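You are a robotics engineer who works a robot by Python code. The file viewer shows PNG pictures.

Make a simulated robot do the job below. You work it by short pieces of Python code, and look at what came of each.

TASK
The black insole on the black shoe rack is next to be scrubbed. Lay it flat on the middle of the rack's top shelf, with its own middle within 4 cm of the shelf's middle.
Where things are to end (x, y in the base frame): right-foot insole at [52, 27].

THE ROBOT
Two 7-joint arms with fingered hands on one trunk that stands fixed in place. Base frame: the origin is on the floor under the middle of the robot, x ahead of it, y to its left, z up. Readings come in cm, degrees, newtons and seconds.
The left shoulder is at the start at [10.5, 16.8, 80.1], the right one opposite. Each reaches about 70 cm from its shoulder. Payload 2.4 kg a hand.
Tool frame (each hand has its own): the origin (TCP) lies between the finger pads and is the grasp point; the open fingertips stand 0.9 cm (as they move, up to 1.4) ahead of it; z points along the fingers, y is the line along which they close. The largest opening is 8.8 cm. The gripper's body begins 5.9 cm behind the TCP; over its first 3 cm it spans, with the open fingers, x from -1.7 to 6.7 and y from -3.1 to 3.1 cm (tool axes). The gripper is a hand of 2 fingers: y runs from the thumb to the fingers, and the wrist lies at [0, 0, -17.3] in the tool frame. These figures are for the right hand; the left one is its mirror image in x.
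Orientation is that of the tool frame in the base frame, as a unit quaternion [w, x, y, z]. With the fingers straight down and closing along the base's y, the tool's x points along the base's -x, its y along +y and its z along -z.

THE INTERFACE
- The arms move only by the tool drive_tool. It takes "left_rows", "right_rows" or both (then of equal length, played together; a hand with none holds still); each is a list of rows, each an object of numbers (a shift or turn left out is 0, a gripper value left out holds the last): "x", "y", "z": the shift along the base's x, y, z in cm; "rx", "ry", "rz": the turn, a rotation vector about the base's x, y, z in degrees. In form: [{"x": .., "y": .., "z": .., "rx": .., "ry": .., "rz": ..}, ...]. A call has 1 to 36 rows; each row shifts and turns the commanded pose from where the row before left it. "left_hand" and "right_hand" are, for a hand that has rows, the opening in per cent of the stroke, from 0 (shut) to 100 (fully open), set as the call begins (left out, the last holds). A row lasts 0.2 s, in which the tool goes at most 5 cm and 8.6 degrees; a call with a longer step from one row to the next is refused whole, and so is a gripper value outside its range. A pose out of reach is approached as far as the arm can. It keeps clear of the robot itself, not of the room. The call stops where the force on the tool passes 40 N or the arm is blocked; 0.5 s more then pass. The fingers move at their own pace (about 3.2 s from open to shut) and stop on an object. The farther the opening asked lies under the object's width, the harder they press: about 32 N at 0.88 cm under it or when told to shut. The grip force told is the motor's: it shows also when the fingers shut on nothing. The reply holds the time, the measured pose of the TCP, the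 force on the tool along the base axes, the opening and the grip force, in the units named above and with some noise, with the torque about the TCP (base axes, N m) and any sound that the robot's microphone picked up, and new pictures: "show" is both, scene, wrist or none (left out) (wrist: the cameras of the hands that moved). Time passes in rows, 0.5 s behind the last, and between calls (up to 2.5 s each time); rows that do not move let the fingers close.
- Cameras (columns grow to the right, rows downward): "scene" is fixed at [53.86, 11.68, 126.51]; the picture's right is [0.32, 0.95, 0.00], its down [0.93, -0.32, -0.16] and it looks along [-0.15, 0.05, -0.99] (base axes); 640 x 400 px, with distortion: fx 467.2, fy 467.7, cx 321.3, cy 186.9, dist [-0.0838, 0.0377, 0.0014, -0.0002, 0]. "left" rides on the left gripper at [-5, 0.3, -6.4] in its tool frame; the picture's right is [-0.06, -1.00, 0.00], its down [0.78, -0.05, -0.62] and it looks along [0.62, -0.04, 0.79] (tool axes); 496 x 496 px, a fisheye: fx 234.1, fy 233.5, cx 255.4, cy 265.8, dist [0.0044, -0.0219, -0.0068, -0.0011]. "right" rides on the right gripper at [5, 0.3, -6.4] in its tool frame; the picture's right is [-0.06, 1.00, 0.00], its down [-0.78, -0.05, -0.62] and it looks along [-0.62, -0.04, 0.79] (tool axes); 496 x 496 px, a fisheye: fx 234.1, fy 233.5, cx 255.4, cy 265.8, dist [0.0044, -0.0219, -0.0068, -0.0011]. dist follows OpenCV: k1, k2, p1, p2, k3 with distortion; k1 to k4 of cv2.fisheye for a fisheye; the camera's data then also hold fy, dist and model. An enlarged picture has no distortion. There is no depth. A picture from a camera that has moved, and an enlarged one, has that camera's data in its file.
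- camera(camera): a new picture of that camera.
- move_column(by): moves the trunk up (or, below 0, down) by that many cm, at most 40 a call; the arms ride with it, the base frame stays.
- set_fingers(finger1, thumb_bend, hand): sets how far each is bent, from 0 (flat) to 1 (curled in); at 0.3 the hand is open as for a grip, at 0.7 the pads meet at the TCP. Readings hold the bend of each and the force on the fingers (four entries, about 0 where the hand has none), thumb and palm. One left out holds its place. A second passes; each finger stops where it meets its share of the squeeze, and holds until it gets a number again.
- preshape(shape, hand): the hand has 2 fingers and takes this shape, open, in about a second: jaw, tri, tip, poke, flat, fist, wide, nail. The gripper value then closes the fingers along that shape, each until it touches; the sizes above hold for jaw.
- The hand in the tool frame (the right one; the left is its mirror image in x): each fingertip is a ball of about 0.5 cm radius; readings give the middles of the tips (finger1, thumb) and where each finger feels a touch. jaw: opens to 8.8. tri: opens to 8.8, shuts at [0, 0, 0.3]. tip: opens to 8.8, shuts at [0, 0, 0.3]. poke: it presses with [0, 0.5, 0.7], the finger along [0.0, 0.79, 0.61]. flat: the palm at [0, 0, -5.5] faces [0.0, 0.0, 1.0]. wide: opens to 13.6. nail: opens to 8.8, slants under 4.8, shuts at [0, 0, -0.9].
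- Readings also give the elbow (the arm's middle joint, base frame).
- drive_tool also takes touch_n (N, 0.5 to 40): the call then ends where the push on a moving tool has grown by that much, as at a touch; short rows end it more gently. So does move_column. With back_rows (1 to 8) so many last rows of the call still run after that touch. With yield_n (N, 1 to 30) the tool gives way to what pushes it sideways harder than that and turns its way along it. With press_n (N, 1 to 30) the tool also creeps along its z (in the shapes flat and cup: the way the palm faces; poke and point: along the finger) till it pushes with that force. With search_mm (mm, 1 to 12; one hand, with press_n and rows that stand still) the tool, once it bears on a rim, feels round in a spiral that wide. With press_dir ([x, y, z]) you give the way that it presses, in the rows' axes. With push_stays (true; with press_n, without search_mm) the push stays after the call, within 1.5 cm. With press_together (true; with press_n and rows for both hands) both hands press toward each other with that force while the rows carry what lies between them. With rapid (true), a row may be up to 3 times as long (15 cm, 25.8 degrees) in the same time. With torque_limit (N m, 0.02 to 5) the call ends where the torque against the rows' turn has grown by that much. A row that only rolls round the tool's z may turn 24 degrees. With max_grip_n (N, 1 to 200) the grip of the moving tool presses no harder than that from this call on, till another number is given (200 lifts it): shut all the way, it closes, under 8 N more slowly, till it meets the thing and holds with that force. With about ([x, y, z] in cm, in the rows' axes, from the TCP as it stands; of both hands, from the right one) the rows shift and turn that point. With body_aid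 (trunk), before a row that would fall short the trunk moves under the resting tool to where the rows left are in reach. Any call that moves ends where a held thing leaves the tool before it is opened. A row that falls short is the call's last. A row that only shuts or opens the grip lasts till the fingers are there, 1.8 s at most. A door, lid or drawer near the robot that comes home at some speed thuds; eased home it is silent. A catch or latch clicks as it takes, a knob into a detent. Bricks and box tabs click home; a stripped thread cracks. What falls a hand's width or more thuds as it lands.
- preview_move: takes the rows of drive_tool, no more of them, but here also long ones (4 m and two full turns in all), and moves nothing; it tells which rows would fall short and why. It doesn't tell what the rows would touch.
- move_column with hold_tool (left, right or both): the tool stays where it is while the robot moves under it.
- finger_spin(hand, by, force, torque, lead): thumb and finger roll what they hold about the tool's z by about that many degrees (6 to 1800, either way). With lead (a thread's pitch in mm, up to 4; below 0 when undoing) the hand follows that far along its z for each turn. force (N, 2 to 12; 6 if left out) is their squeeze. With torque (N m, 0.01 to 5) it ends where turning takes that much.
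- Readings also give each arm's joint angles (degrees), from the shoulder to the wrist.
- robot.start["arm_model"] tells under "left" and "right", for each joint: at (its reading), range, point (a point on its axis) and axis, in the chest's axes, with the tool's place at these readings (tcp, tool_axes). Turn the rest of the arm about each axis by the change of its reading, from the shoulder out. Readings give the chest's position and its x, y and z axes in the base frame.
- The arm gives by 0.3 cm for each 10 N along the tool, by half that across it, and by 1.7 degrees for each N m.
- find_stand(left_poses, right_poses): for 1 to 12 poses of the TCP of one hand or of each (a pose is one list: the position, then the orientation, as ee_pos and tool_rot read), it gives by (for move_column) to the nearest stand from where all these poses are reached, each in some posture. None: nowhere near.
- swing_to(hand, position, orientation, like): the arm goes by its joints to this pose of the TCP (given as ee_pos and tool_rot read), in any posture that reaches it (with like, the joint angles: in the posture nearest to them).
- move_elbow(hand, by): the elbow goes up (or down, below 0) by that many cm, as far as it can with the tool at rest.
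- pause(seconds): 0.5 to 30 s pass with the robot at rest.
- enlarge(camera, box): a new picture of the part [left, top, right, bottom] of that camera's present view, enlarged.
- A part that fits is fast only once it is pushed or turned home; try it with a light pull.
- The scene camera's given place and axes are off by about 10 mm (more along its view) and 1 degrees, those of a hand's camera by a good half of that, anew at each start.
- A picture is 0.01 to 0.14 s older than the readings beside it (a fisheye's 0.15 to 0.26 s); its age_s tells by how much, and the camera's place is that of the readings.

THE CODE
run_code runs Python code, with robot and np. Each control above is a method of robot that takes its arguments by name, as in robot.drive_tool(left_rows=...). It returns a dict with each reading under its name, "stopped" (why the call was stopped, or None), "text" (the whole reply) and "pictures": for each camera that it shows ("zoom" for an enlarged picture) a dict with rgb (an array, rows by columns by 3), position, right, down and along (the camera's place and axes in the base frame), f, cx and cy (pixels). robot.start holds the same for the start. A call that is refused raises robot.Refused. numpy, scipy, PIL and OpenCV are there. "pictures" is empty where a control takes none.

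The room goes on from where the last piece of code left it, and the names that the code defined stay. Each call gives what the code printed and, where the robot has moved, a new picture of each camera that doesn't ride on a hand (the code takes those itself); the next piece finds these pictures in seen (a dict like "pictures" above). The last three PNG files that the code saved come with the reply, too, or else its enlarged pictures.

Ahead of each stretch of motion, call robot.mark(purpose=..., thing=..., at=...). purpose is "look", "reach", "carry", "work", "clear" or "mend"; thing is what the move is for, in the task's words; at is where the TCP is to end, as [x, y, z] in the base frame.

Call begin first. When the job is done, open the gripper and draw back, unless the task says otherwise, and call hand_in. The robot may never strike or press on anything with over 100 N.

Request:
begin()

```text
The code runs in /workdir/runs/start0.
clock: 0.0
left_ee_pos: [25.88, 29.99, 52.34]
left_tool_rot: [-0.002, 0.0, 1.0, 0.0]
left_contact_force: [-0.4, 0.1, -0.1]
left_torque: [-0.01, -0.02, -0.02]
left_grip_width: 8.77
left_finger_force: 0.1
left_shape: jaw
left_bend: [0.3, 0.3]
left_finger forces: [0.0, 0.0, 0.0, 0.0, 0.1, 0.1]
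left_fingertips: [[-0.03, 4.85, 0.24], [-0.01, -5.04, 0.29]]
left_joint angles: [-9.1, 36.9, 27.4, 141.3, 49.6, -115.1, 105.3]
left_elbow: [2.71, 33.93, 61.01]
right_ee_pos: [35.71, 2.32, 56.72]
right_tool_rot: [0.0, 0.0, 1.0, -0.001]
right_contact_force: [-0.6, -0.2, -0.6]
right_torque: [-0.01, -0.02, -0.01]
right_grip_width: 8.79
right_finger_force: 0.1
right_shape: jaw
right_bend: [0.3, 0.3]
right_finger forces: [0.0, 0.0, 0.0, 0.0, 0.0, 0.0]
right_fingertips: [[0.05, 4.95, 0.4], [0.0, -4.92, 0.33]]
right_joint angles: [72.8, 14.0, -66.8, 117.0, 60.5, -115.3, -1.3]
right_elbow: [32.48, -20.92, 64.88]
trunk travel left (down, up): [-3.7, 81.3]
chest position: [8.97, 0.16, 80.71]
chest axes: [[0.9383, -0.0006, -0.3459], [0.0002, 1.0, -0.0011], [0.3459, 0.001, 0.9383]]
at 0 s; pictures: scene
```

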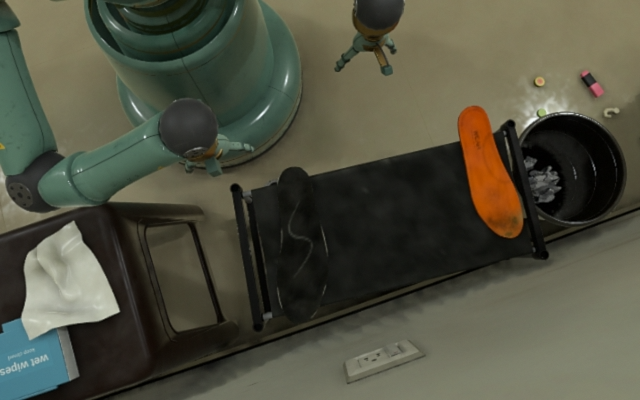

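```python
print(robot.start.keys())
s=robot.start['pictures']['scene']
print({k:v for k,v in s.items() if k!='rgb'})
print(robot.start['arm_model'])
from PIL import Image
z1=robot.enlarge(camera='scene',box=[215,150,375,340])
z2=robot.enlarge(camera='scene',box=[210,80,570,350])
for i,z in enumerate([z1,z2]):
    p=z['pictures']['zoom']; print({k:v for k,v in p.items() if k!='rgb'},p['rgb'].shape)
    im=p['rgb'].astype(float)/255
    Image.fromarray((np.clip(im**0.55,0,1)*255).astype('uint8')).save(f'z{i}.png')
```

```text
dict_keys(['stopped', 'text', 'clock', 'left_ee_pos', 'left_tool_rot', 'left_contact_force', 'left_torque', 'left_grip_width', 'left_finger_force', 'left_shape', 'left_bend', 'left_finger forces', 'left_fingertips', 'left_joint angles', 'left_elbow', 'right_ee_pos', 'right_tool_rot', 'right_contact_force', 'right_torque', 'right_grip_width', 'right_finger_force', 'right_shape', 'right_bend', 'right_finger forces', 'right_fingertips', 'right_joint angles', 'right_elbow', 'trunk travel left (down, up)', 'chest position', 'chest axes', 'pictures', 'arm_model'])
{'position': array([ 53.86,  11.68, 126.51]), 'right': array([0.3232, 0.9463, 0.    ]), 'down': array([ 0.9348, -0.3192, -0.1559]), 'along': array([-0.1475,  0.0504, -0.9878]), 'f': 467.2, 'cx': 321.3, 'cy': 186.9, 'fy': 467.7, 'dist': array([-0.0838,  0.0377,  0.0014, -0.0002,  0.    ]), 'model': 'radial', 'age_s': 0.033}
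{'left': {'at': [-9.06, 36.9, 27.42, 141.33, 49.65, -115.14, 105.27], 'range': [[-66.0, 170.0], [-23.0, 147.0], [-147.0, 147.0], [2.0, 144.0], [-164.0, 164.0], [-115.0, 115.0], [-172.0, 172.0]], 'point': [[1.69, 10.28, -0.02], [1.69, 16.69, -0.02], [0.69, 21.57, -6.42], [0.88, 33.96, -20.99], [8.0, 33.87, -16.44], [19.39, 29.82, -4.53], [21.3, 29.82, -9.68]], 'axis': [[0.0004, -1.0, -0.001], [0.9881, 0.0005, -0.1539], [0.1233, -0.6012, 0.7895], [0.3734, -0.7091, -0.5982], [-0.6708, 0.2391, -0.7021], [-0.2466, -0.9647, -0.0929], [-0.3483, -0.0013, 0.9374]], 'slides': [False, False, False, False, False, False, False], 'tcp': [25.42, 29.84, -20.75], 'tool_axes': [[-0.9374, 0.0002, -0.3483], [-0.0003, 1.0, 0.0012], [0.3483, 0.0013, -0.9374]]}, 'right': {'at': [72.76, 13.96, -66.81, 117.02, 60.53, -115.27, -1.28], 'range': [[-66.0, 170.0], [-23.0, 147.0], [-147.0, 147.0], [2.0, 144.0], [-164.0, 164.0], [-115.0, 115.0], [-172.0, 172.0]], 'point': [[1.7, -10.46, -0.04], [1.71, -16.87, -0.05], [9.23, -18.82, -2.36], [27.7, -20.93, -6.88], [29.34, -13.18, -3.93], [27.12, 2.16, 2.99], [29.04, 2.16, -2.17]], 'axis': [[0.0004, -1.0, -0.001], [-0.2928, 0.0009, -0.9562], [0.928, -0.2406, -0.2844], [0.1785, -0.383, 0.9063], [-0.1303, 0.9038, 0.4076], [0.9369, -0.0223, 0.349], [0.3491, 0.0007, -0.9371]], 'slides': [False, False, False, False, False, False, False], 'tcp': [33.17, 2.17, -13.23], 'tool_axes': [[-0.9371, -0.0001, -0.3491], [-0.0003, 1.0, 0.0006], [0.3491, 0.0007, -0.9371]]}}
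{'position': array([ 53.86,  11.68, 126.51]), 'right': array([0.3232, 0.9463, 0.    ]), 'down': array([ 0.9348, -0.3192, -0.1559]), 'along': array([-0.1475,  0.0504, -0.9878]), 'f': 966.8, 'cx': 375.1, 'cy': 76.7, 'age_s': 0.033} (397, 640, 3)
{'position': array([ 53.86,  11.68, 126.51]), 'right': array([0.3232, 0.9463, 0.    ]), 'down': array([ 0.9348, -0.3192, -0.1559]), 'along': array([-0.1475,  0.0504, -0.9878]), 'f': 668.7, 'cx': 217.4, 'cy': 157.2, 'age_s': 0.033} (397, 640, 3)
at 0 s; pictures: z0.png, z1.png
```

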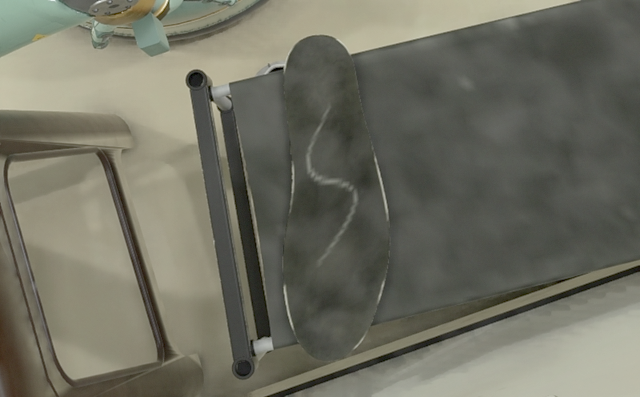

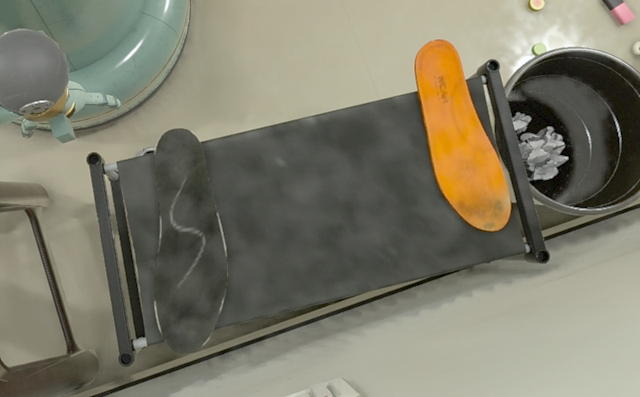

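```python
P={}
for c in ['left','right','scene']:
    p=robot.camera(camera=c)['pictures'][c]; P[c]=p
    print({k:v for k,v in p.items() if k!='rgb'},p['rgb'].shape)
def save(p,name,g=0.6,sc=2):
    im=p['rgb'].astype(float)/255
    I=Image.fromarray((np.clip(im**g,0,1)*255).astype('uint8'))
    I.resize((int(I.width*sc),int(I.height*sc)),Image.LANCZOS).save(name)
for c in P: save(P[c],c+'.png')
```

```text
{'position': array([30.79, 30.36, 58.72]), 'right': array([ 6.010e-02, -9.982e-01,  6.000e-04]), 'down': array([-0.7837, -0.0468,  0.6193]), 'along': array([-0.6181, -0.0377, -0.7852]), 'f': 234.1, 'cx': 255.4, 'cy': 265.8, 'fy': 233.5, 'dist': array([ 0.0044, -0.0219, -0.0068, -0.0011]), 'model': 'fisheye', 'age_s': 0.194} (496, 496, 3)
{'position': array([30.66,  2.58, 63.05]), 'right': array([6.36e-02, 9.98e-01, 5.00e-04]), 'down': array([ 0.7854, -0.0504,  0.617 ]), 'along': array([ 0.6158, -0.0389, -0.7869]), 'f': 234.1, 'cx': 255.4, 'cy': 265.8, 'fy': 233.5, 'dist': array([ 0.0044, -0.0219, -0.0068, -0.0011]), 'model': 'fisheye', 'age_s': 0.23} (496, 496, 3)
{'position': array([ 53.86,  11.68, 126.51]), 'right': array([0.3232, 0.9463, 0.    ]), 'down': array([ 0.9348, -0.3192, -0.1559]), 'along': array([-0.1475,  0.0504, -0.9878]), 'f': 467.2, 'cx': 321.3, 'cy': 186.9, 'fy': 467.7, 'dist': array([-0.0838,  0.0377,  0.0014, -0.0002,  0.    ]), 'model': 'radial', 'age_s': 0.033} (400, 640, 3)
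at 0 s; pictures: left.png, right.png, scene.png
```

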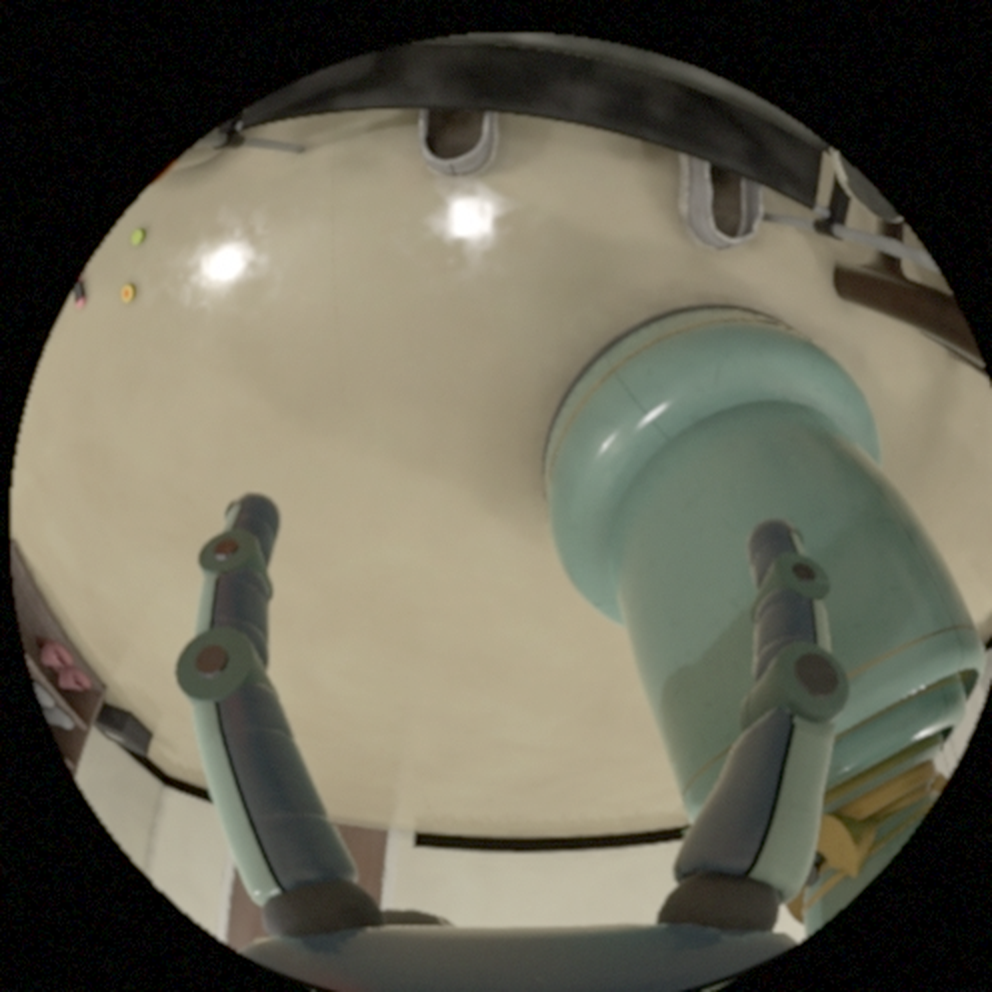

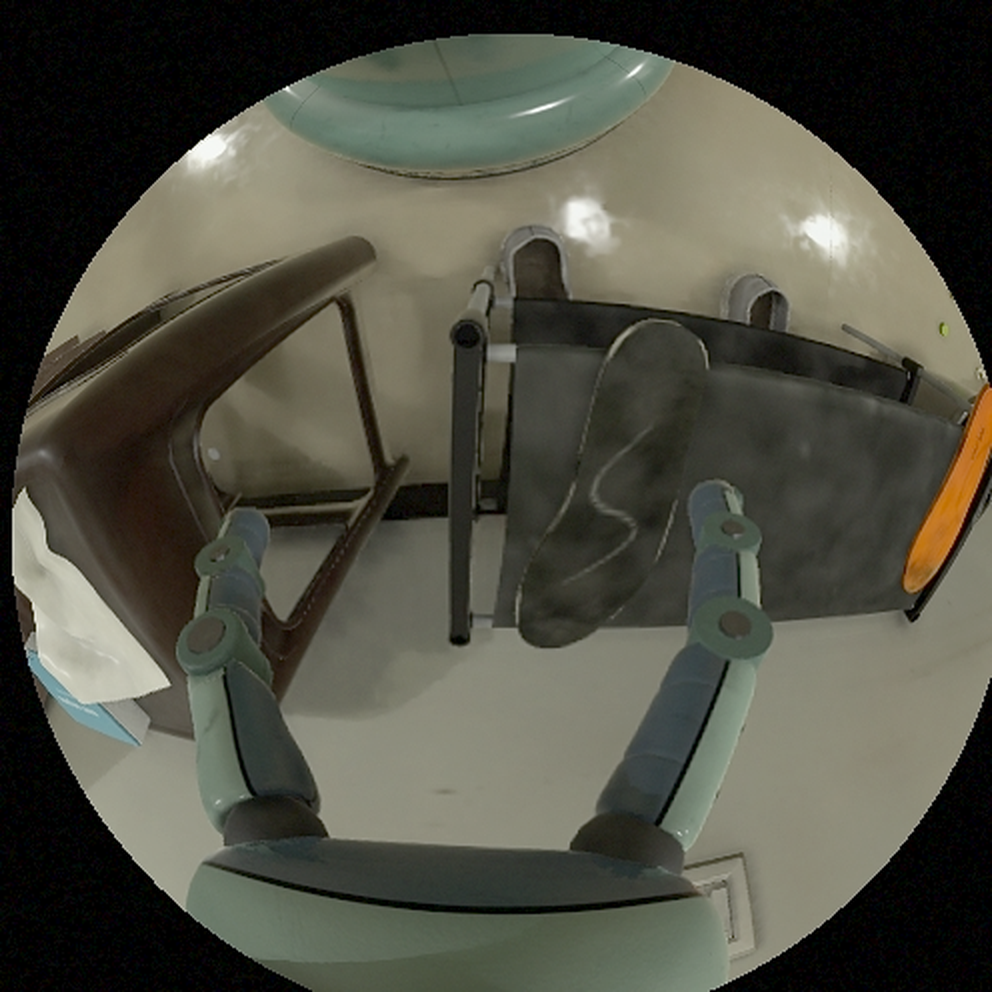

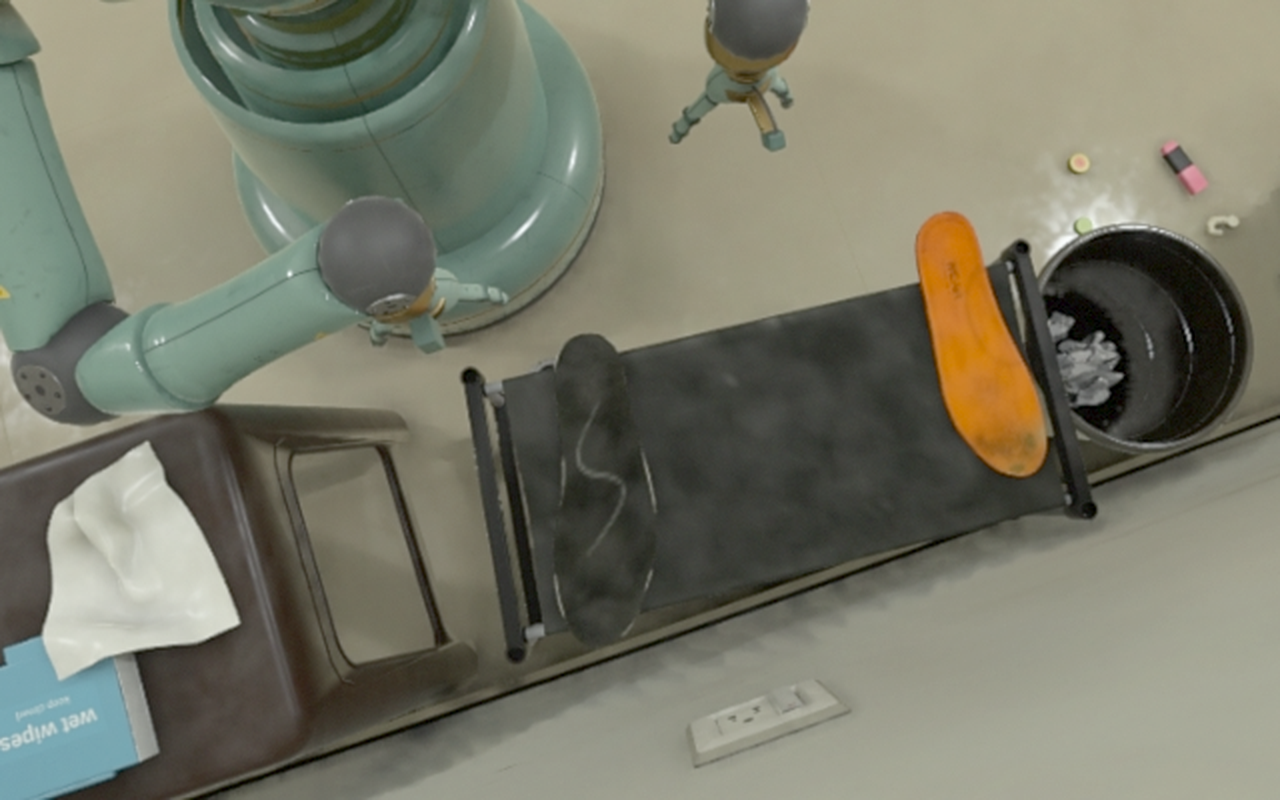

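```python
import cv2
def ray(p,u,v):
    K=np.array([[p['f'],0,p['cx']],[0,p.get('fy',p['f']),p['cy']],[0,0,1.]])
    pt=np.array([[[u,v]]],float)
    m=p.get('model')
    if m=='fisheye': q=cv2.fisheye.undistortPoints(pt,K,np.array(p['dist']))[0,0]
    elif m=='radial': q=cv2.undistortPoints(pt,K,np.array(p['dist']))[0,0]
    else: q=[(u-p['cx'])/p['f'],(v-p['cy'])/p['f']]
    d=q[0]*p['right']+q[1]*p['down']+p['along']
    return np.array(p['position'],float),d/np.linalg.norm(d)
def tri(*rs):
    A=np.zeros((3,3));b=np.zeros(3)
    for o,d in rs:
        M=np.eye(3)-np.outer(d,d);A+=M;b+=M@o
    x=np.linalg.solve(A,b)
    return x.round(2),[round(float(np.linalg.norm(np.cross(x-o,d))),2) for o,d in rs]
def onz(p,u,v,z):
    o,d=ray(p,u,v);return (o+d*(z-o[2])/d[2]).round(2)
def proj(p,X):
    X=np.atleast_2d(np.array(X,float))-p['position']
    C=np.stack([X@p['right'],X@p['down'],X@p['along']],1)
    K=np.array([[p['f'],0,p['cx']],[0,p.get('fy',p['f']),p['cy']],[0,0,1.]])
    m=p.get('model')
    if m=='fisheye': return cv2.fisheye.projectPoints(C[None],np.zeros(3),np.zeros(3),K,np.array(p['dist']))[0][0]
    return cv2.projectPoints(C,np.zeros(3),np.zeros(3),K,np.array(p['dist']) if m else np.zeros(5))[0][:,0]
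pairs={'postFR':((472,376),(466,334)),'postBR':((516,654),(460,639)),'fabFR':((502,380),(517,344)),'fabBR':((544,636),(494,627)),'heel':((588,334),(657,319)),'toe':((598,645),(549,647)),'postBL':((1087,511),(913,617)),'orange toe':((1022,476),(915,592))}
h=lambda a:((a[0]+.5)/2-.5,(a[1]+.5)/2-.5)
for k,(a,b) in pairs.items():
    print(k,tri(ray(P['scene'],*h(a)),ray(P['right'],*h(b))))
zr=robot.enlarge(camera='right',box=[215,140,395,340])['pictures']['zoom']; save(zr,'zr.png',sc=2)
zr2=robot.enlarge(camera='right',box=[285,145,370,230])['pictures']['zoom']; save(zr2,'zr2.png',sc=2)
zs=robot.enlarge(camera='scene',box=[230,155,340,225])['pictures']['zoom']; save(zs,'zs.png',sc=2)
```

```text
postFR (array([36.  ,  0.47, 40.48]), [0.41, 0.41])
postBR (array([61.53, -3.54, 37.99]), [0.21, 0.21])
fabFR (array([37.05,  2.88, 38.95]), [0.42, 0.42])
fabBR (array([60.88, -0.63, 37.31]), [0.17, 0.17])
heel (array([35.66, 11.49, 36.95]), [1.17, 1.17])
toe (array([63.22,  3.95, 37.9 ]), [0.15, 0.15])
postBL (array([67.68, 51.9 , 36.7 ]), [0.99, 0.99])
orange toe (array([62.11, 47.15, 37.32]), [0.58, 0.58])
at 0 s; pictures: zr.png, zr2.png, zs.png
```

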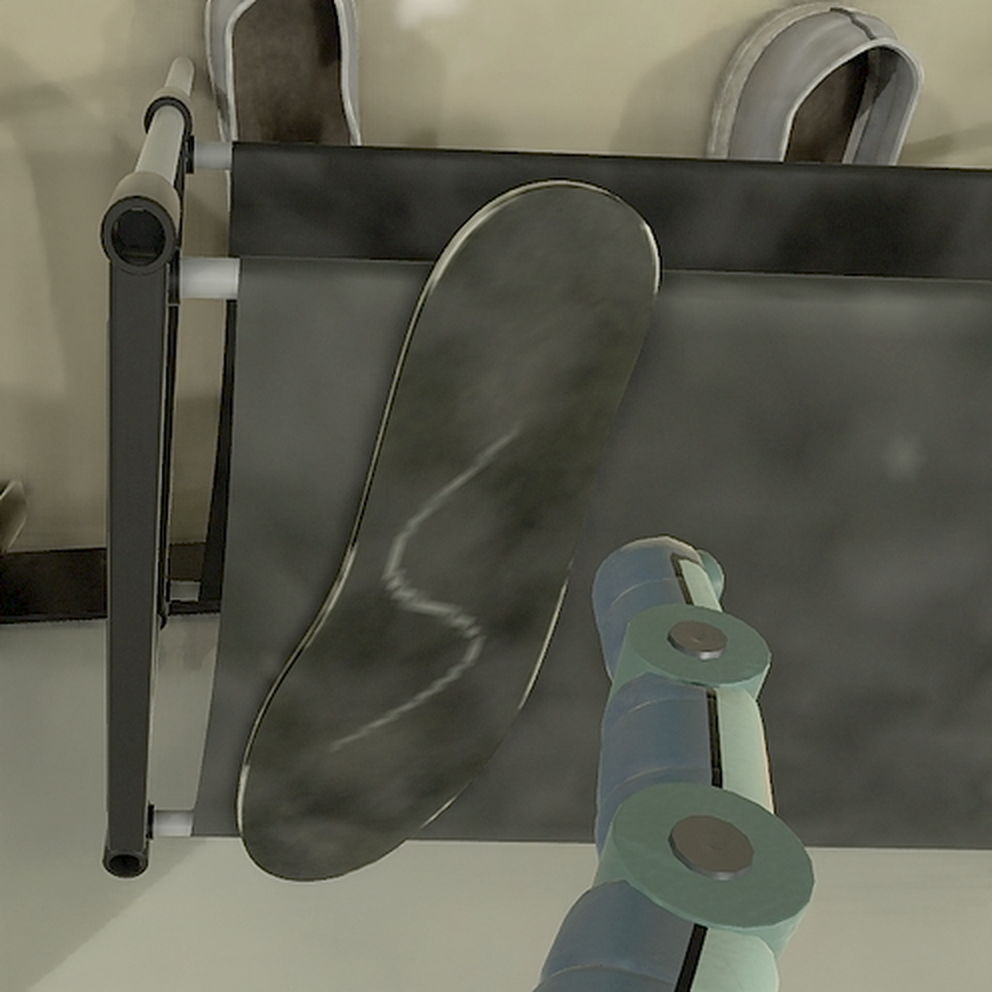

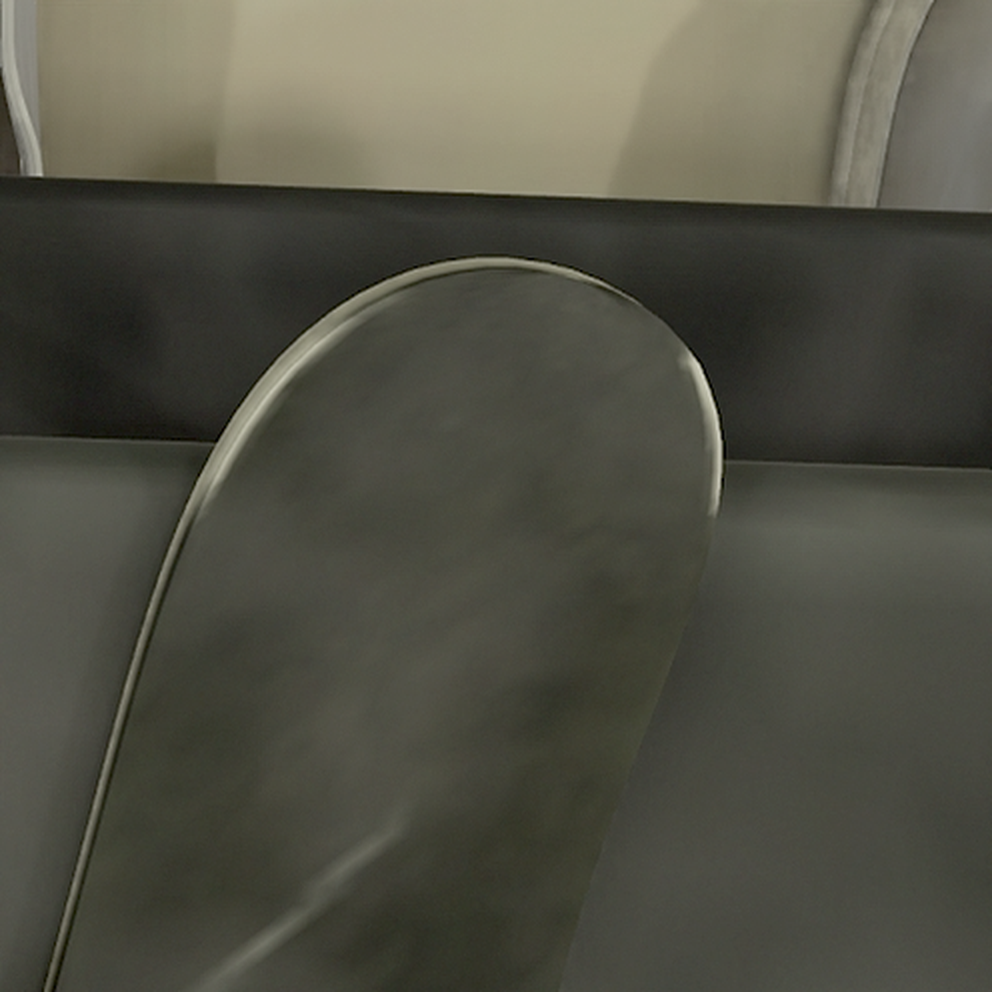

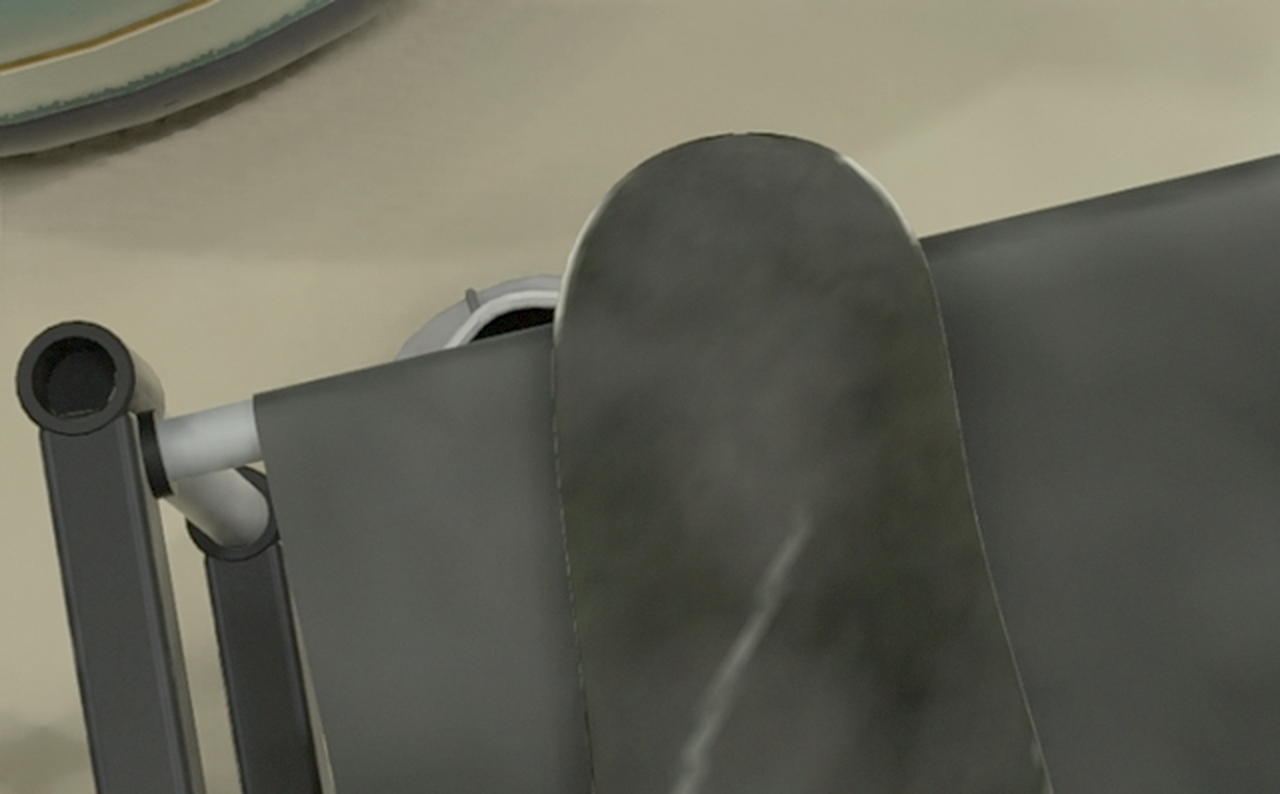

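```python
from scipy.spatial.transform import Rotation as R
for z in [36,37,38,39]:
    print('z',z)
    S=P['scene']
    po=[onz(S,*h(a),z+1.5) for a in [(472,376),(516,654),(1087,511),(1021,248)]]
    print(' posts',po,np.mean(po,0))
    print(' scene: fabFR',onz(zs,*h((254,394)),z),'edge',onz(zs,*h((1279,154)),z-.6),'heel',onz(zs,*h((745,131)),z+.4),onz(zs,*h((553,325)),z+.4),onz(zs,*h((918,238)),z+.4))
    print(' right: fabFR',onz(zr,*h((241,257)),z),'edge',onz(zr,*h((991,280)),z-.6),'heel',onz(zr,*h((580,182)),z+.4),onz(zr,*h((435,262)),z+.4),onz(zr,*h((661,270)),z+.4),'fabBR',onz(zr,*h((192,835)),z),onz(zr,*h((991,850)),z))
def quat(Rm):
    q=R.from_matrix(Rm).as_quat();return [float(q[3]),*map(float,q[:3])]
def rot(q): return R.from_quat([q[1],q[2],q[3],q[0]])
def frame(az,pitch,up):
    a,p=np.radians([az,pitch])
    z=np.array([np.cos(a)*np.cos(p),np.sin(a)*np.cos(p),-np.sin(p)])
    y=up*np.array([np.cos(a)*np.sin(p),np.sin(a)*np.sin(p),np.cos(p)])
    return np.stack([np.cross(y,z),y,z],1)
def row(dp,rv): return dict(zip(['x','y','z','rx','ry','rz'],[float(v) for v in list(dp)+list(rv)]))
p0=np.array(robot.start['left_ee_pos']);R0=rot(robot.start['left_tool_rot'])
for up in [1,-1]:
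  for az in [-15,-30,-45]:
    F=frame(az,0,up);g=np.array([36,11,38.]);pre=g-7*F[:,2]
    rv=(R.from_matrix(F)*R0.inv()).as_rotvec(degrees=True)
    r=robot.preview_move(left_rows=[row(pre-p0,rv),row(g-pre,[0]*3),row([0,0,4],[0]*3),row([3,19,0],[0]*3),row([0,0,-4],[0]*3),row(pre-g,[0]*3)])
    print(up,az,np.linalg.norm(rv).round(),r['text'])
```

```text
z 36
 posts [array([35.38,  0.52, 37.5 ]), array([61.58, -3.41, 37.5 ]), array([66.88, 52.29, 37.5 ]), array([40.67, 56.15, 37.5 ])] [51.1275 26.3875 37.5   ]
 scene: fabFR [36.4   3.02 36.  ] edge [38.03 21.3  35.4 ] heel [34.82 12.53 36.4 ] [36.99  8.31 36.4 ] [37.59 14.78 36.4 ]
 right: fabFR [37.97  2.5  36.  ] edge [40.17 24.35 35.4 ] heel [36.54 11.56 36.4 ] [38.34  7.88 36.4 ] [38.96 14.22 36.4 ] fabBR [62.5  -1.05 36.  ] [65.87 35.19 36.  ]
z 37
 posts [array([35.58,  0.64, 38.5 ]), array([61.5 , -3.24, 38.5 ]), array([66.73, 51.83, 38.5 ]), array([40.82, 55.65, 38.5 ])] [51.1575 26.22   38.5   ]
 scene: fabFR [36.59  3.11 37.  ] edge [38.21 21.19 36.4 ] heel [35.03 12.52 37.4 ] [37.18  8.35 37.4 ] [37.77 14.74 37.4 ]
 right: fabFR [37.7  2.5 37. ] edge [39.82 23.57 36.4 ] heel [36.32 11.23 37.4 ] [38.05  7.69 37.4 ] [38.64 13.78 37.4 ] fabBR [61.32 -0.92 37.  ] [64.57 33.99 37.  ]
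z 38
 posts [array([35.79,  0.77, 39.5 ]), array([61.41, -3.07, 39.5 ]), array([66.59, 51.37, 39.5 ]), array([40.97, 55.15, 39.5 ])] [51.19  26.055 39.5  ]
 scene: fabFR [36.78  3.21 38.  ] edge [38.38 21.08 37.4 ] heel [35.24 12.51 38.4 ] [37.37  8.39 38.4 ] [37.95 14.71 38.4 ]
 right: fabFR [37.43  2.5  38.  ] edge [39.48 22.78 37.4 ] heel [36.1  10.89 38.4 ] [37.76  7.49 38.4 ] [38.33 13.34 38.4 ] fabBR [60.15 -0.78 38.  ] [63.27 32.78 38.  ]
z 39
 posts [array([36.  ,  0.89, 40.5 ]), array([61.32, -2.9 , 40.5 ]), array([66.44, 50.92, 40.5 ]), array([41.12, 54.65, 40.5 ])] [51.22 25.89 40.5 ]
 scene: fabFR [36.98  3.3  39.  ] edge [38.55 20.98 38.4 ] heel [35.45 12.5  39.4 ] [37.56  8.42 39.4 ] [38.13 14.67 39.4 ]
 right: fabFR [37.16  2.51 39.  ] edge [39.14 21.99 38.4 ] heel [35.88 10.55 39.4 ] [37.47  7.29 39.4 ] [38.02 12.91 39.4 ] fabBR [58.97 -0.65 39.  ] [61.97 31.57 39.  ]
1 -15 129.0 left hand would fall short: row 1, 2, 3 (row 1: joint 4 at its end (1 is at the shoulder); short by 21.5 cm and 123.0 degrees; another posture of the arm reaches the last pose; with body_aid the robot looks for a place from which the rows are in reach)
left fingertips at the last pose, as now bent (base frame): [[32.4, 31.6, 42.9], [32.4, 31.6, 33.0]]
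1 -30 139.0 left hand would fall short: row 1, 2 (row 1: joint 4 at its end (1 is at the shoulder); short by 20.2 cm and 130.0 degrees; another posture of the arm reaches the last pose; with body_aid the robot looks for a place from which the rows are in reach)
left fingertips at the last pose, as now bent (base frame): [[33.0, 33.3, 42.9], [33.0, 33.3, 33.0]]
1 -45 149.0 left hand would fall short: row 1, 6 (row 1: joint 4 at its end (1 is at the shoulder); short by 19.5 cm and 140.0 degrees; no clear posture reaches the last pose from here; it does with the tool turned by [21.0, 21.0, 0.0] degrees about the base axes; with body_aid the robot looks for a place from which the rows are in reach)
left fingertips at the last pose, as now bent (base frame): [[34.1, 34.7, 42.9], [34.1, 34.7, 33.0]]
-1 -15 112.0 left hand would fall short: row 1 (row 1: the arm would meet the robot's body; short by 0.5 cm and 3.0 degrees; another posture of the arm reaches the last pose; with body_aid the robot looks for a place from which the rows are in reach)
left fingertips at the last pose, as now bent (base frame): [[32.4, 31.7, 33.1], [32.4, 31.6, 43.0]]
-1 -30 105.0 left hand would fall short: row 4, 5, 6 (row 4: joint 3, 7 at its end (1 is at the shoulder); short by 2.1 cm and 0.0 degrees; another posture of the arm reaches the last pose; with body_aid the robot looks for a place from which the rows are in reach)
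left fingertips at the last pose, as now bent (base frame): [[33.0, 33.3, 33.1], [33.0, 33.3, 43.0]]
-1 -45 99.0 left hand would fall short: row 6 (row 6: the arm is stretched; short by 1.9 cm and 0.0 degrees; no clear posture reaches the last pose from here; it does with the tool turned by [7.0, 8.0, 11.0] degrees about the base axes; with body_aid the robot looks for a place from which the rows are in reach)
left fingertips at the last pose, as now bent (base frame): [[34.1, 34.7, 33.1], [34.1, 34.7, 43.0]]
at 0 s; pictures: scene
```

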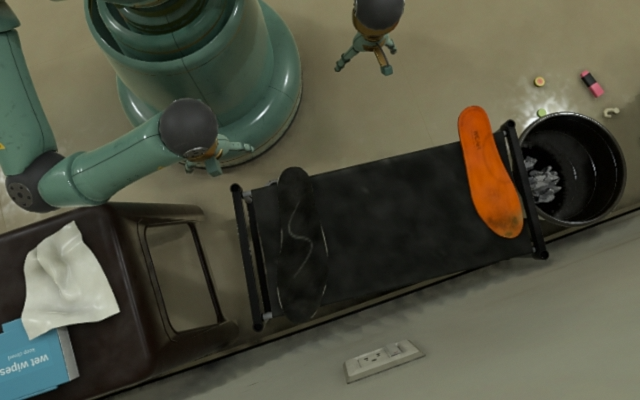

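```python
out=[(560,180),(610,190),(645,220),(661,270),(652,325),(625,400),(600,480),(580,545),(562,610),(545,660),(525,705),(490,760),(450,805),(405,842),(360,870),(305,882),(262,868),(240,830),(240,780),(255,720),(285,670),(320,620),(348,560),(368,480),(390,390),(410,325),(435,262),(470,218),(510,190)]
O=np.array([onz(zr,*h(a),37.4) for a in out])
M=cv2.moments(O[:,:2].astype(np.float32)); print('centroid',M['m10']/M['m00'],M['m01']/M['m00'],cv2.minAreaRect(O[:,:2].astype(np.float32)))
print(O[[26,27,28,0,1,2,3]])
for az in [-15,-20,-25]:
  for pitch in [0,5,10]:
    F=frame(az,pitch,-1);g=np.array([37,11.3,37.3]);pre=g-5*F[:,2]+[0,2,0]
    rv=(R.from_matrix(F)*R0.inv()).as_rotvec(degrees=True)
    r=robot.preview_move(left_rows=[row(pre-p0,rv),row(g-pre,[0]*3),row([0,0,3],[0]*3),row([1.8,18.3,0],[0]*3),row([0,0,-3],[0]*3),row(-5*F[:,2],[0]*3)])
    print(az,pitch,np.linalg.norm(rv).round(),r['text'].split('\n')[0])
print(r.keys())
zl=robot.enlarge(camera='left',box=[370,50,480,150])['pictures']['zoom']; save(zl,'zl.png',sc=2)
```

```text
centroid 50.841029704948106 8.003910091286432 ((50.622501373291016, 8.451139450073242), (9.571163177490234, 28.929922103881836), 71.16813659667969)
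[[38.05  7.69 37.4 ]
 [37.    8.51 37.4 ]
 [36.39  9.47 37.4 ]
 [36.24 10.71 37.4 ]
 [36.56 12.03 37.4 ]
 [37.34 13.08 37.4 ]
 [38.64 13.78 37.4 ]]
-15 0 112.0 every row is in reach
-15 5 109.0 every row is in reach
-15 10 105.0 every row is in reach
-20 0 109.0 left hand would fall short: row 5, 6 (row 5: joint 7 at its end (1 is at the shoulder); short by 1.7 cm and 0.0 degrees; another posture of the arm reaches the last pose; with body_aid the robot looks for a place from which the rows are in reach)
-20 5 106.0 every row is in reach
-20 10 102.0 every row is in reach
-25 0 107.0 left hand would fall short: row 4, 5, 6 (row 4: joint 7 at its end (1 is at the shoulder); short by 1.0 cm and 0.0 degrees; another posture of the arm reaches the last pose; with body_aid the robot looks for a place from which the rows are in reach)
-25 5 103.0 left hand would fall short: row 4, 5, 6 (row 4: joint 7 at its end (1 is at the shoulder); short by 0.6 cm and 0.0 degrees; another posture of the arm reaches the last pose; with body_aid the robot looks for a place from which the rows are in reach)
-25 10 100.0 left hand would fall short: row 5, 6 (row 5: joint 7 at its end (1 is at the shoulder); short by 1.4 cm and 0.0 degrees; another posture of the arm reaches the last pose; with body_aid the robot looks for a place from which the rows are in reach)
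dict_keys(['stopped', 'text', 'left hand would fall short', 'left fingertips at the last pose, as now bent (base frame)', 'pictures'])
at 0 s; pictures: scene, zl.png
```

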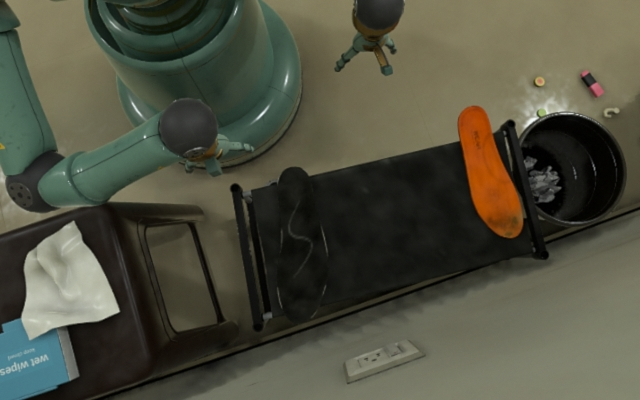

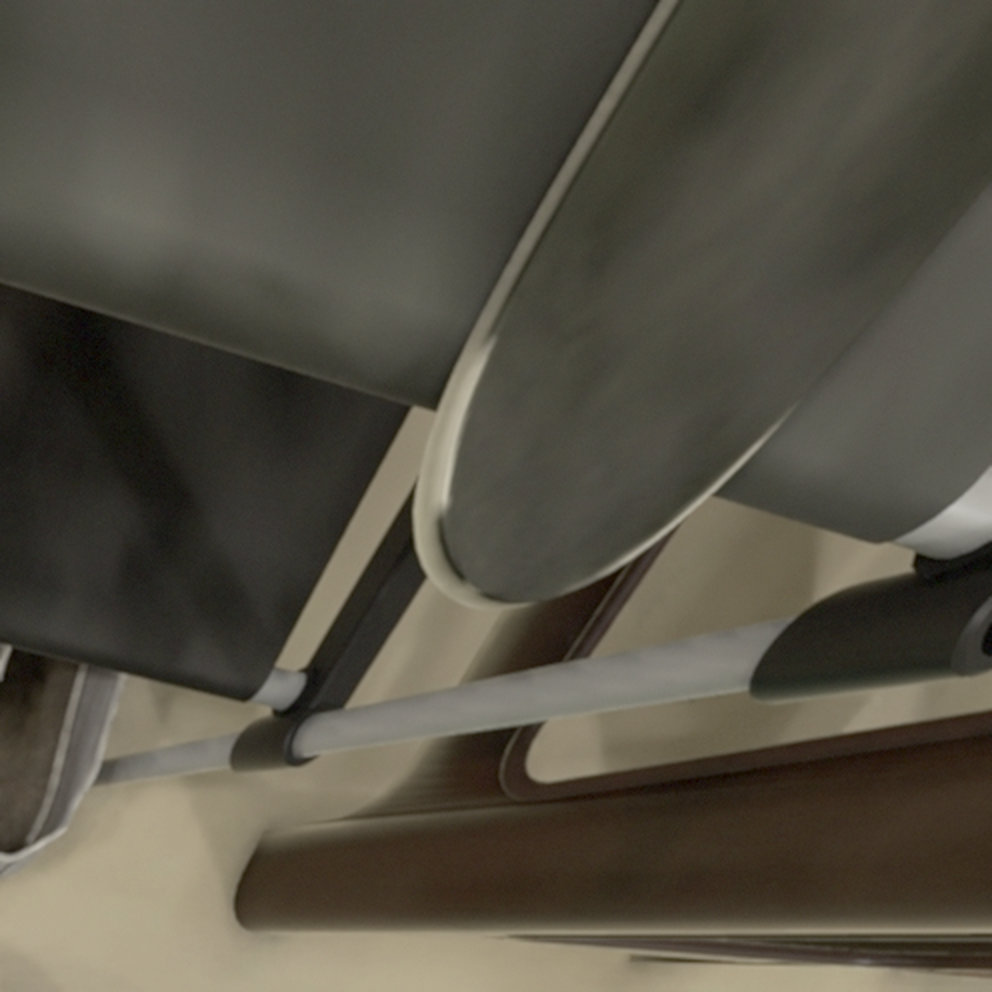

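```python
print('fabFR',tri(ray(zl,*h((888,543))),ray(zr,*h((241,257)))))
print('lower fabFR',tri(ray(zl,*h((250,700))),ray(zr,*h((233,142)))))
outl=[(678,5),(590,170),(520,290),(470,410),(445,500),(448,560),(490,597),(540,600),(620,562),(715,490),(795,405),(990,180)]
for z in [36.5,37,37.5,38,38.5]:
    O=np.array([onz(zr,*h(a),z) for a in out]);L=np.array([onz(zl,*h(a),z) for a in outl])
    print(z,[round(cv2.pointPolygonTest(O[:,:2].astype(np.float32),(float(a[0]),float(a[1])),True),2) for a in L],L[6:8].tolist(),O[0])
```

```text
fabFR (array([38.04,  2.5 , 36.1 ]), [0.1, 0.1])
lower fabFR (array([38.26,  2.36, 17.28]), [0.12, 0.12])
36.5 [0.3, 0.42, 0.42, 0.56, 0.44, 0.34, 0.31, 0.2, -0.01, -0.25, -0.31, -0.37] [[36.76, 10.99, 36.5], [36.78, 9.82, 36.5]] [36.44 11.   36.5 ]
37 [-0.29, -0.17, -0.18, -0.03, -0.09, -0.05, 0.14, 0.25, 0.38, 0.3, 0.25, 0.23] [[36.62, 11.43, 37.0], [36.65, 10.28, 37.0]] [36.33 10.84 37.  ]
37.5 [-0.87, -0.74, -0.78, -0.62, -0.63, -0.42, -0.01, 0.27, 0.68, 0.76, 0.82, 0.81] [[36.49, 11.86, 37.5], [36.51, 10.74, 37.5]] [36.22 10.68 37.5 ]
38 [-1.45, -1.33, -1.37, -1.23, -1.17, -0.89, -0.35, 0.1, 0.78, 1.23, 1.4, 1.4] [[36.35, 12.3, 38.0], [36.38, 11.2, 38.0]] [36.11 10.52 38.  ]
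38.5 [-2.03, -1.9, -1.96, -1.83, -1.7, -1.42, -0.73, -0.07, 0.75, 1.59, 1.97, 1.99] [[36.22, 12.73, 38.5], [36.24, 11.66, 38.5]] [36.   10.36 38.5 ]
at 0 s; pictures: none, as the robot has not moved
```

```python
def ease(n):
    t=np.linspace(0,1,n+1);return 0.35*t+0.65*(3*t**2-2*t**3)
def rows_to(p,Rc,p1,R1,n):
    rv=(R1*Rc.inv()).as_rotvec(degrees=True);d=np.diff(ease(n))
    return [row((np.array(p1)-p)*k,rv*k) for k in d]
F=frame(-15,3,-1);RF=R.from_matrix(F)
g=np.array([37.5,10.8,36.6]);pre=g-4.5*F[:,2]+[0,0.5,0]
rows=rows_to(p0,R0,pre,RF,19)
pv=robot.preview_move(left_rows=rows+[row(g-pre,[0]*3),row([0,0,3],[0]*3),row([1.8,18.7,0],[0]*3),row([0,0,-3],[0]*3),row(-5*F[:,2],[0]*3)])
print(pv['text'])
if 'every row' in pv['text']:
    robot.mark(purpose='reach',thing='black insole',at=[float(v) for v in g])
    r=robot.drive_tool(left_rows=rows,left_hand=40,show='wrist');print(r['text'])
    pl=robot.camera(camera='left')['pictures']['left'];save(pl,'left.png')
    zl=robot.enlarge(camera='left',box=[170,170,340,340])['pictures']['zoom']; save(zl,'zl.png',sc=2)
```

```text
every row is in reach
left fingertips at the last pose, as now bent (base frame): [[34.3, 30.7, 32.0], [34.8, 30.6, 41.9]]
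clock: 5.5
left_ee_pos: [32.94, 12.5, 36.88]
left_tool_rot: [0.423, -0.442, 0.574, -0.545]
left_contact_force: [0.2, -0.2, 0.4]
left_torque: [-0.01, 0.04, 0.0]
left_grip_width: 3.55
left_finger_force: 0.2
left_shape: jaw
left_bend: [0.54, 0.54]
left_finger forces: [0.1, 0.0, 0.0, 0.0, 0.0, 0.0]
left_fingertips: [[0.03, 2.34, 0.36], [0.03, -2.36, 0.3]]
left_joint angles: [1.7, 31.1, -46.7, 82.7, 54.9, 49.6, 147.1]
left_elbow: [4.88, 28.93, 56.53]
right_ee_pos: [35.71, 2.25, 56.77]
right_tool_rot: [-0.001, 0.0, 1.0, -0.001]
right_contact_force: [0.4, -0.6, -0.3]
right_torque: [-0.03, -0.02, -0.01]
right_grip_width: 8.79
right_finger_force: 0.1
right_shape: jaw
right_bend: [0.3, 0.3]
right_finger forces: [0.1, 0.0, 0.1, 0.0, 0.0, 0.1]
right_fingertips: [[0.05, 4.95, 0.4], [0.03, -5.02, 0.23]]
right_joint angles: [72.9, 13.9, -66.7, 117.0, 60.7, -115.4, -1.3]
right_elbow: [32.74, -20.77, 64.57]
left joints allow a turn about the tool's z of: [160.0, -30.0]
trunk travel left (down, up): [-3.7, 81.3]
chest position: [8.9, 0.08, 80.67]
chest axes: [[0.938, -0.0003, -0.3465], [0.0, 1.0, -0.0007], [0.3465, 0.0006, 0.938]]
at 6 s; pictures: scene, left.png, zl.png
```

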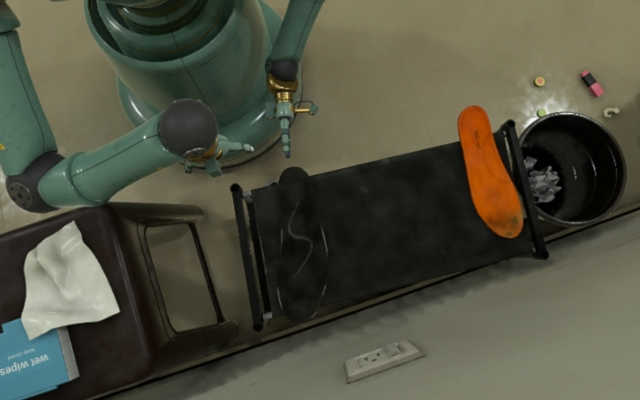

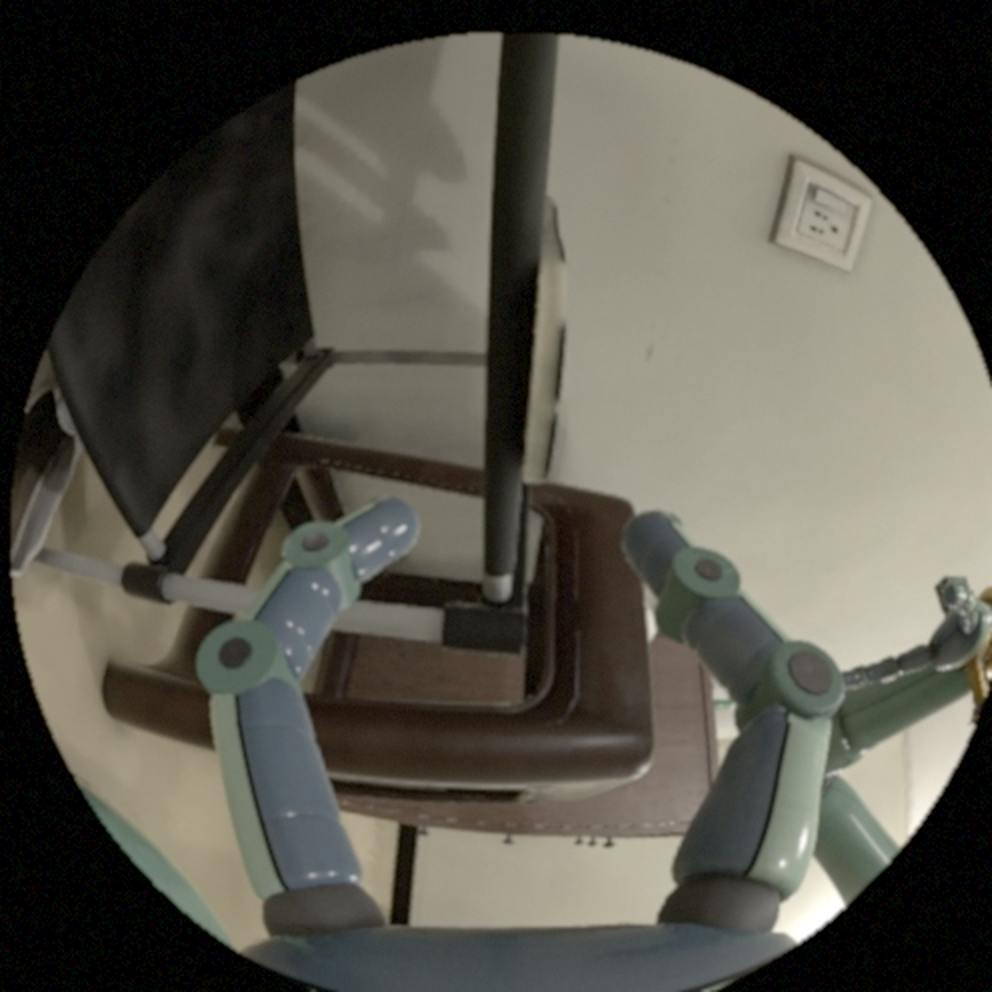

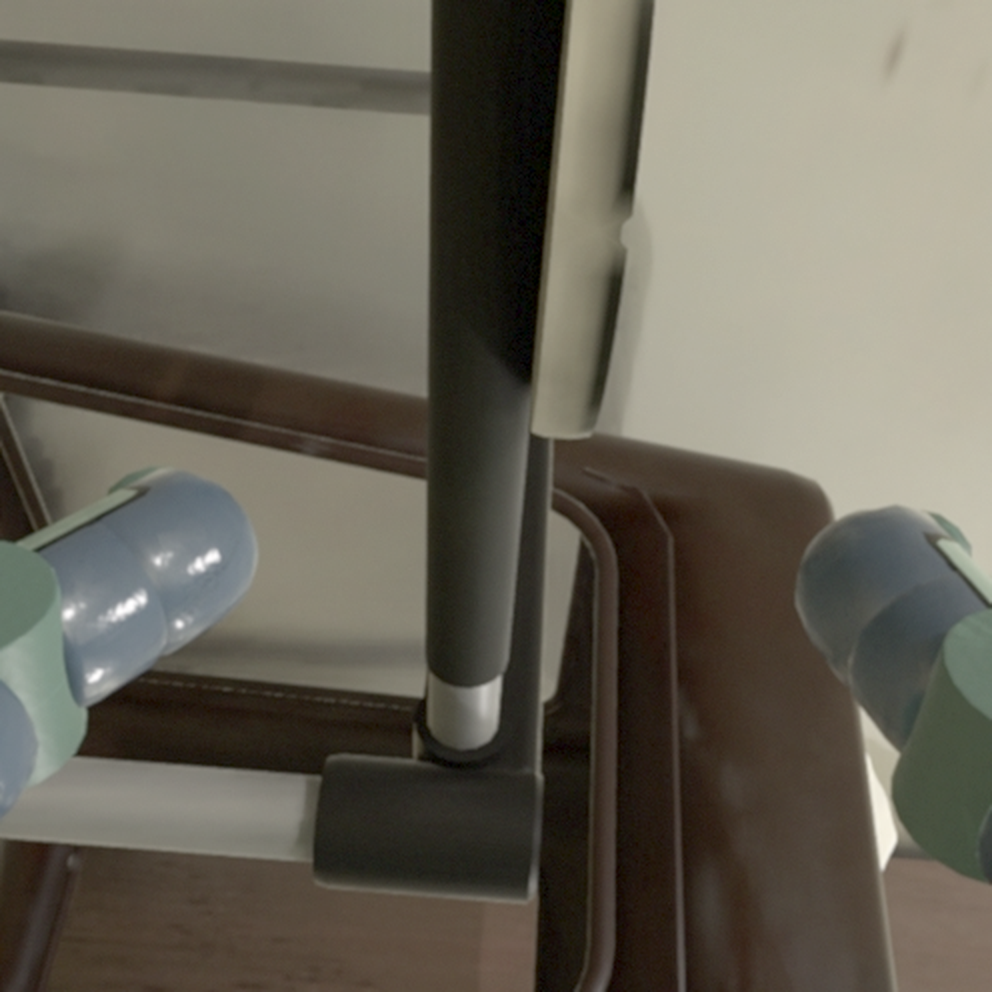

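```python
print(zl['position'])
for nm,a,dist in [('heel bottom',(531,432),13.6),('heel top',(596,430),13.6),('side bottom',(566,5),13.4),('side top',(654,5),13.4),('rod top',(509,670),20.5),('rod bottom',(427,670),20.5)]:
    o,d=ray(zl,*h(a));print(nm,(o+d*dist).round(2))
pc=np.array(r['left_ee_pos']);Rc=rot(r['left_tool_rot'])
tips=pc+Rc.apply(r['left_fingertips']);print(tips,proj(zl,tips)*2)
zr3=robot.enlarge(camera='right',box=[280,100,420,230])['pictures']['zoom']; save(zr3,'zr3.png',sc=2)
print(proj(zr3,tips)*2, proj(zr3,[[37.5,10.8,37.4]])*2)
zs=robot.enlarge(camera='scene',box=[240,130,350,200])['pictures']['zoom']; save(zs,'zs.png',sc=2)
print(proj(zs,tips)*2, proj(zs,[[37.5,10.8,37.4]])*2)
```

```text
[27.94 18.94 36.82]
heel bottom [37.3   9.08 37.01]
heel top [37.34  9.15 37.72]
side bottom [39.76 12.63 37.  ]
side top [39.75 12.71 37.87]
rod top [38.92  1.63 37.05]
rod bottom [38.81  1.6  35.69]
[[33.17205811 12.41786599 34.52511082]
 [33.3317145  12.35774221 39.22239674]] [[170.20414568 506.44517016]
 [851.84235752 547.33187168]]
[[296.67112439 481.75001306]
 [365.44532528 507.9418338 ]] [[237.22107143 697.28064776]]
[[601.70323604 350.72009849]
 [583.78156339 301.94689845]] [[580.70547828 579.69542979]]
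at 6 s; pictures: zr3.png, zs.png
```

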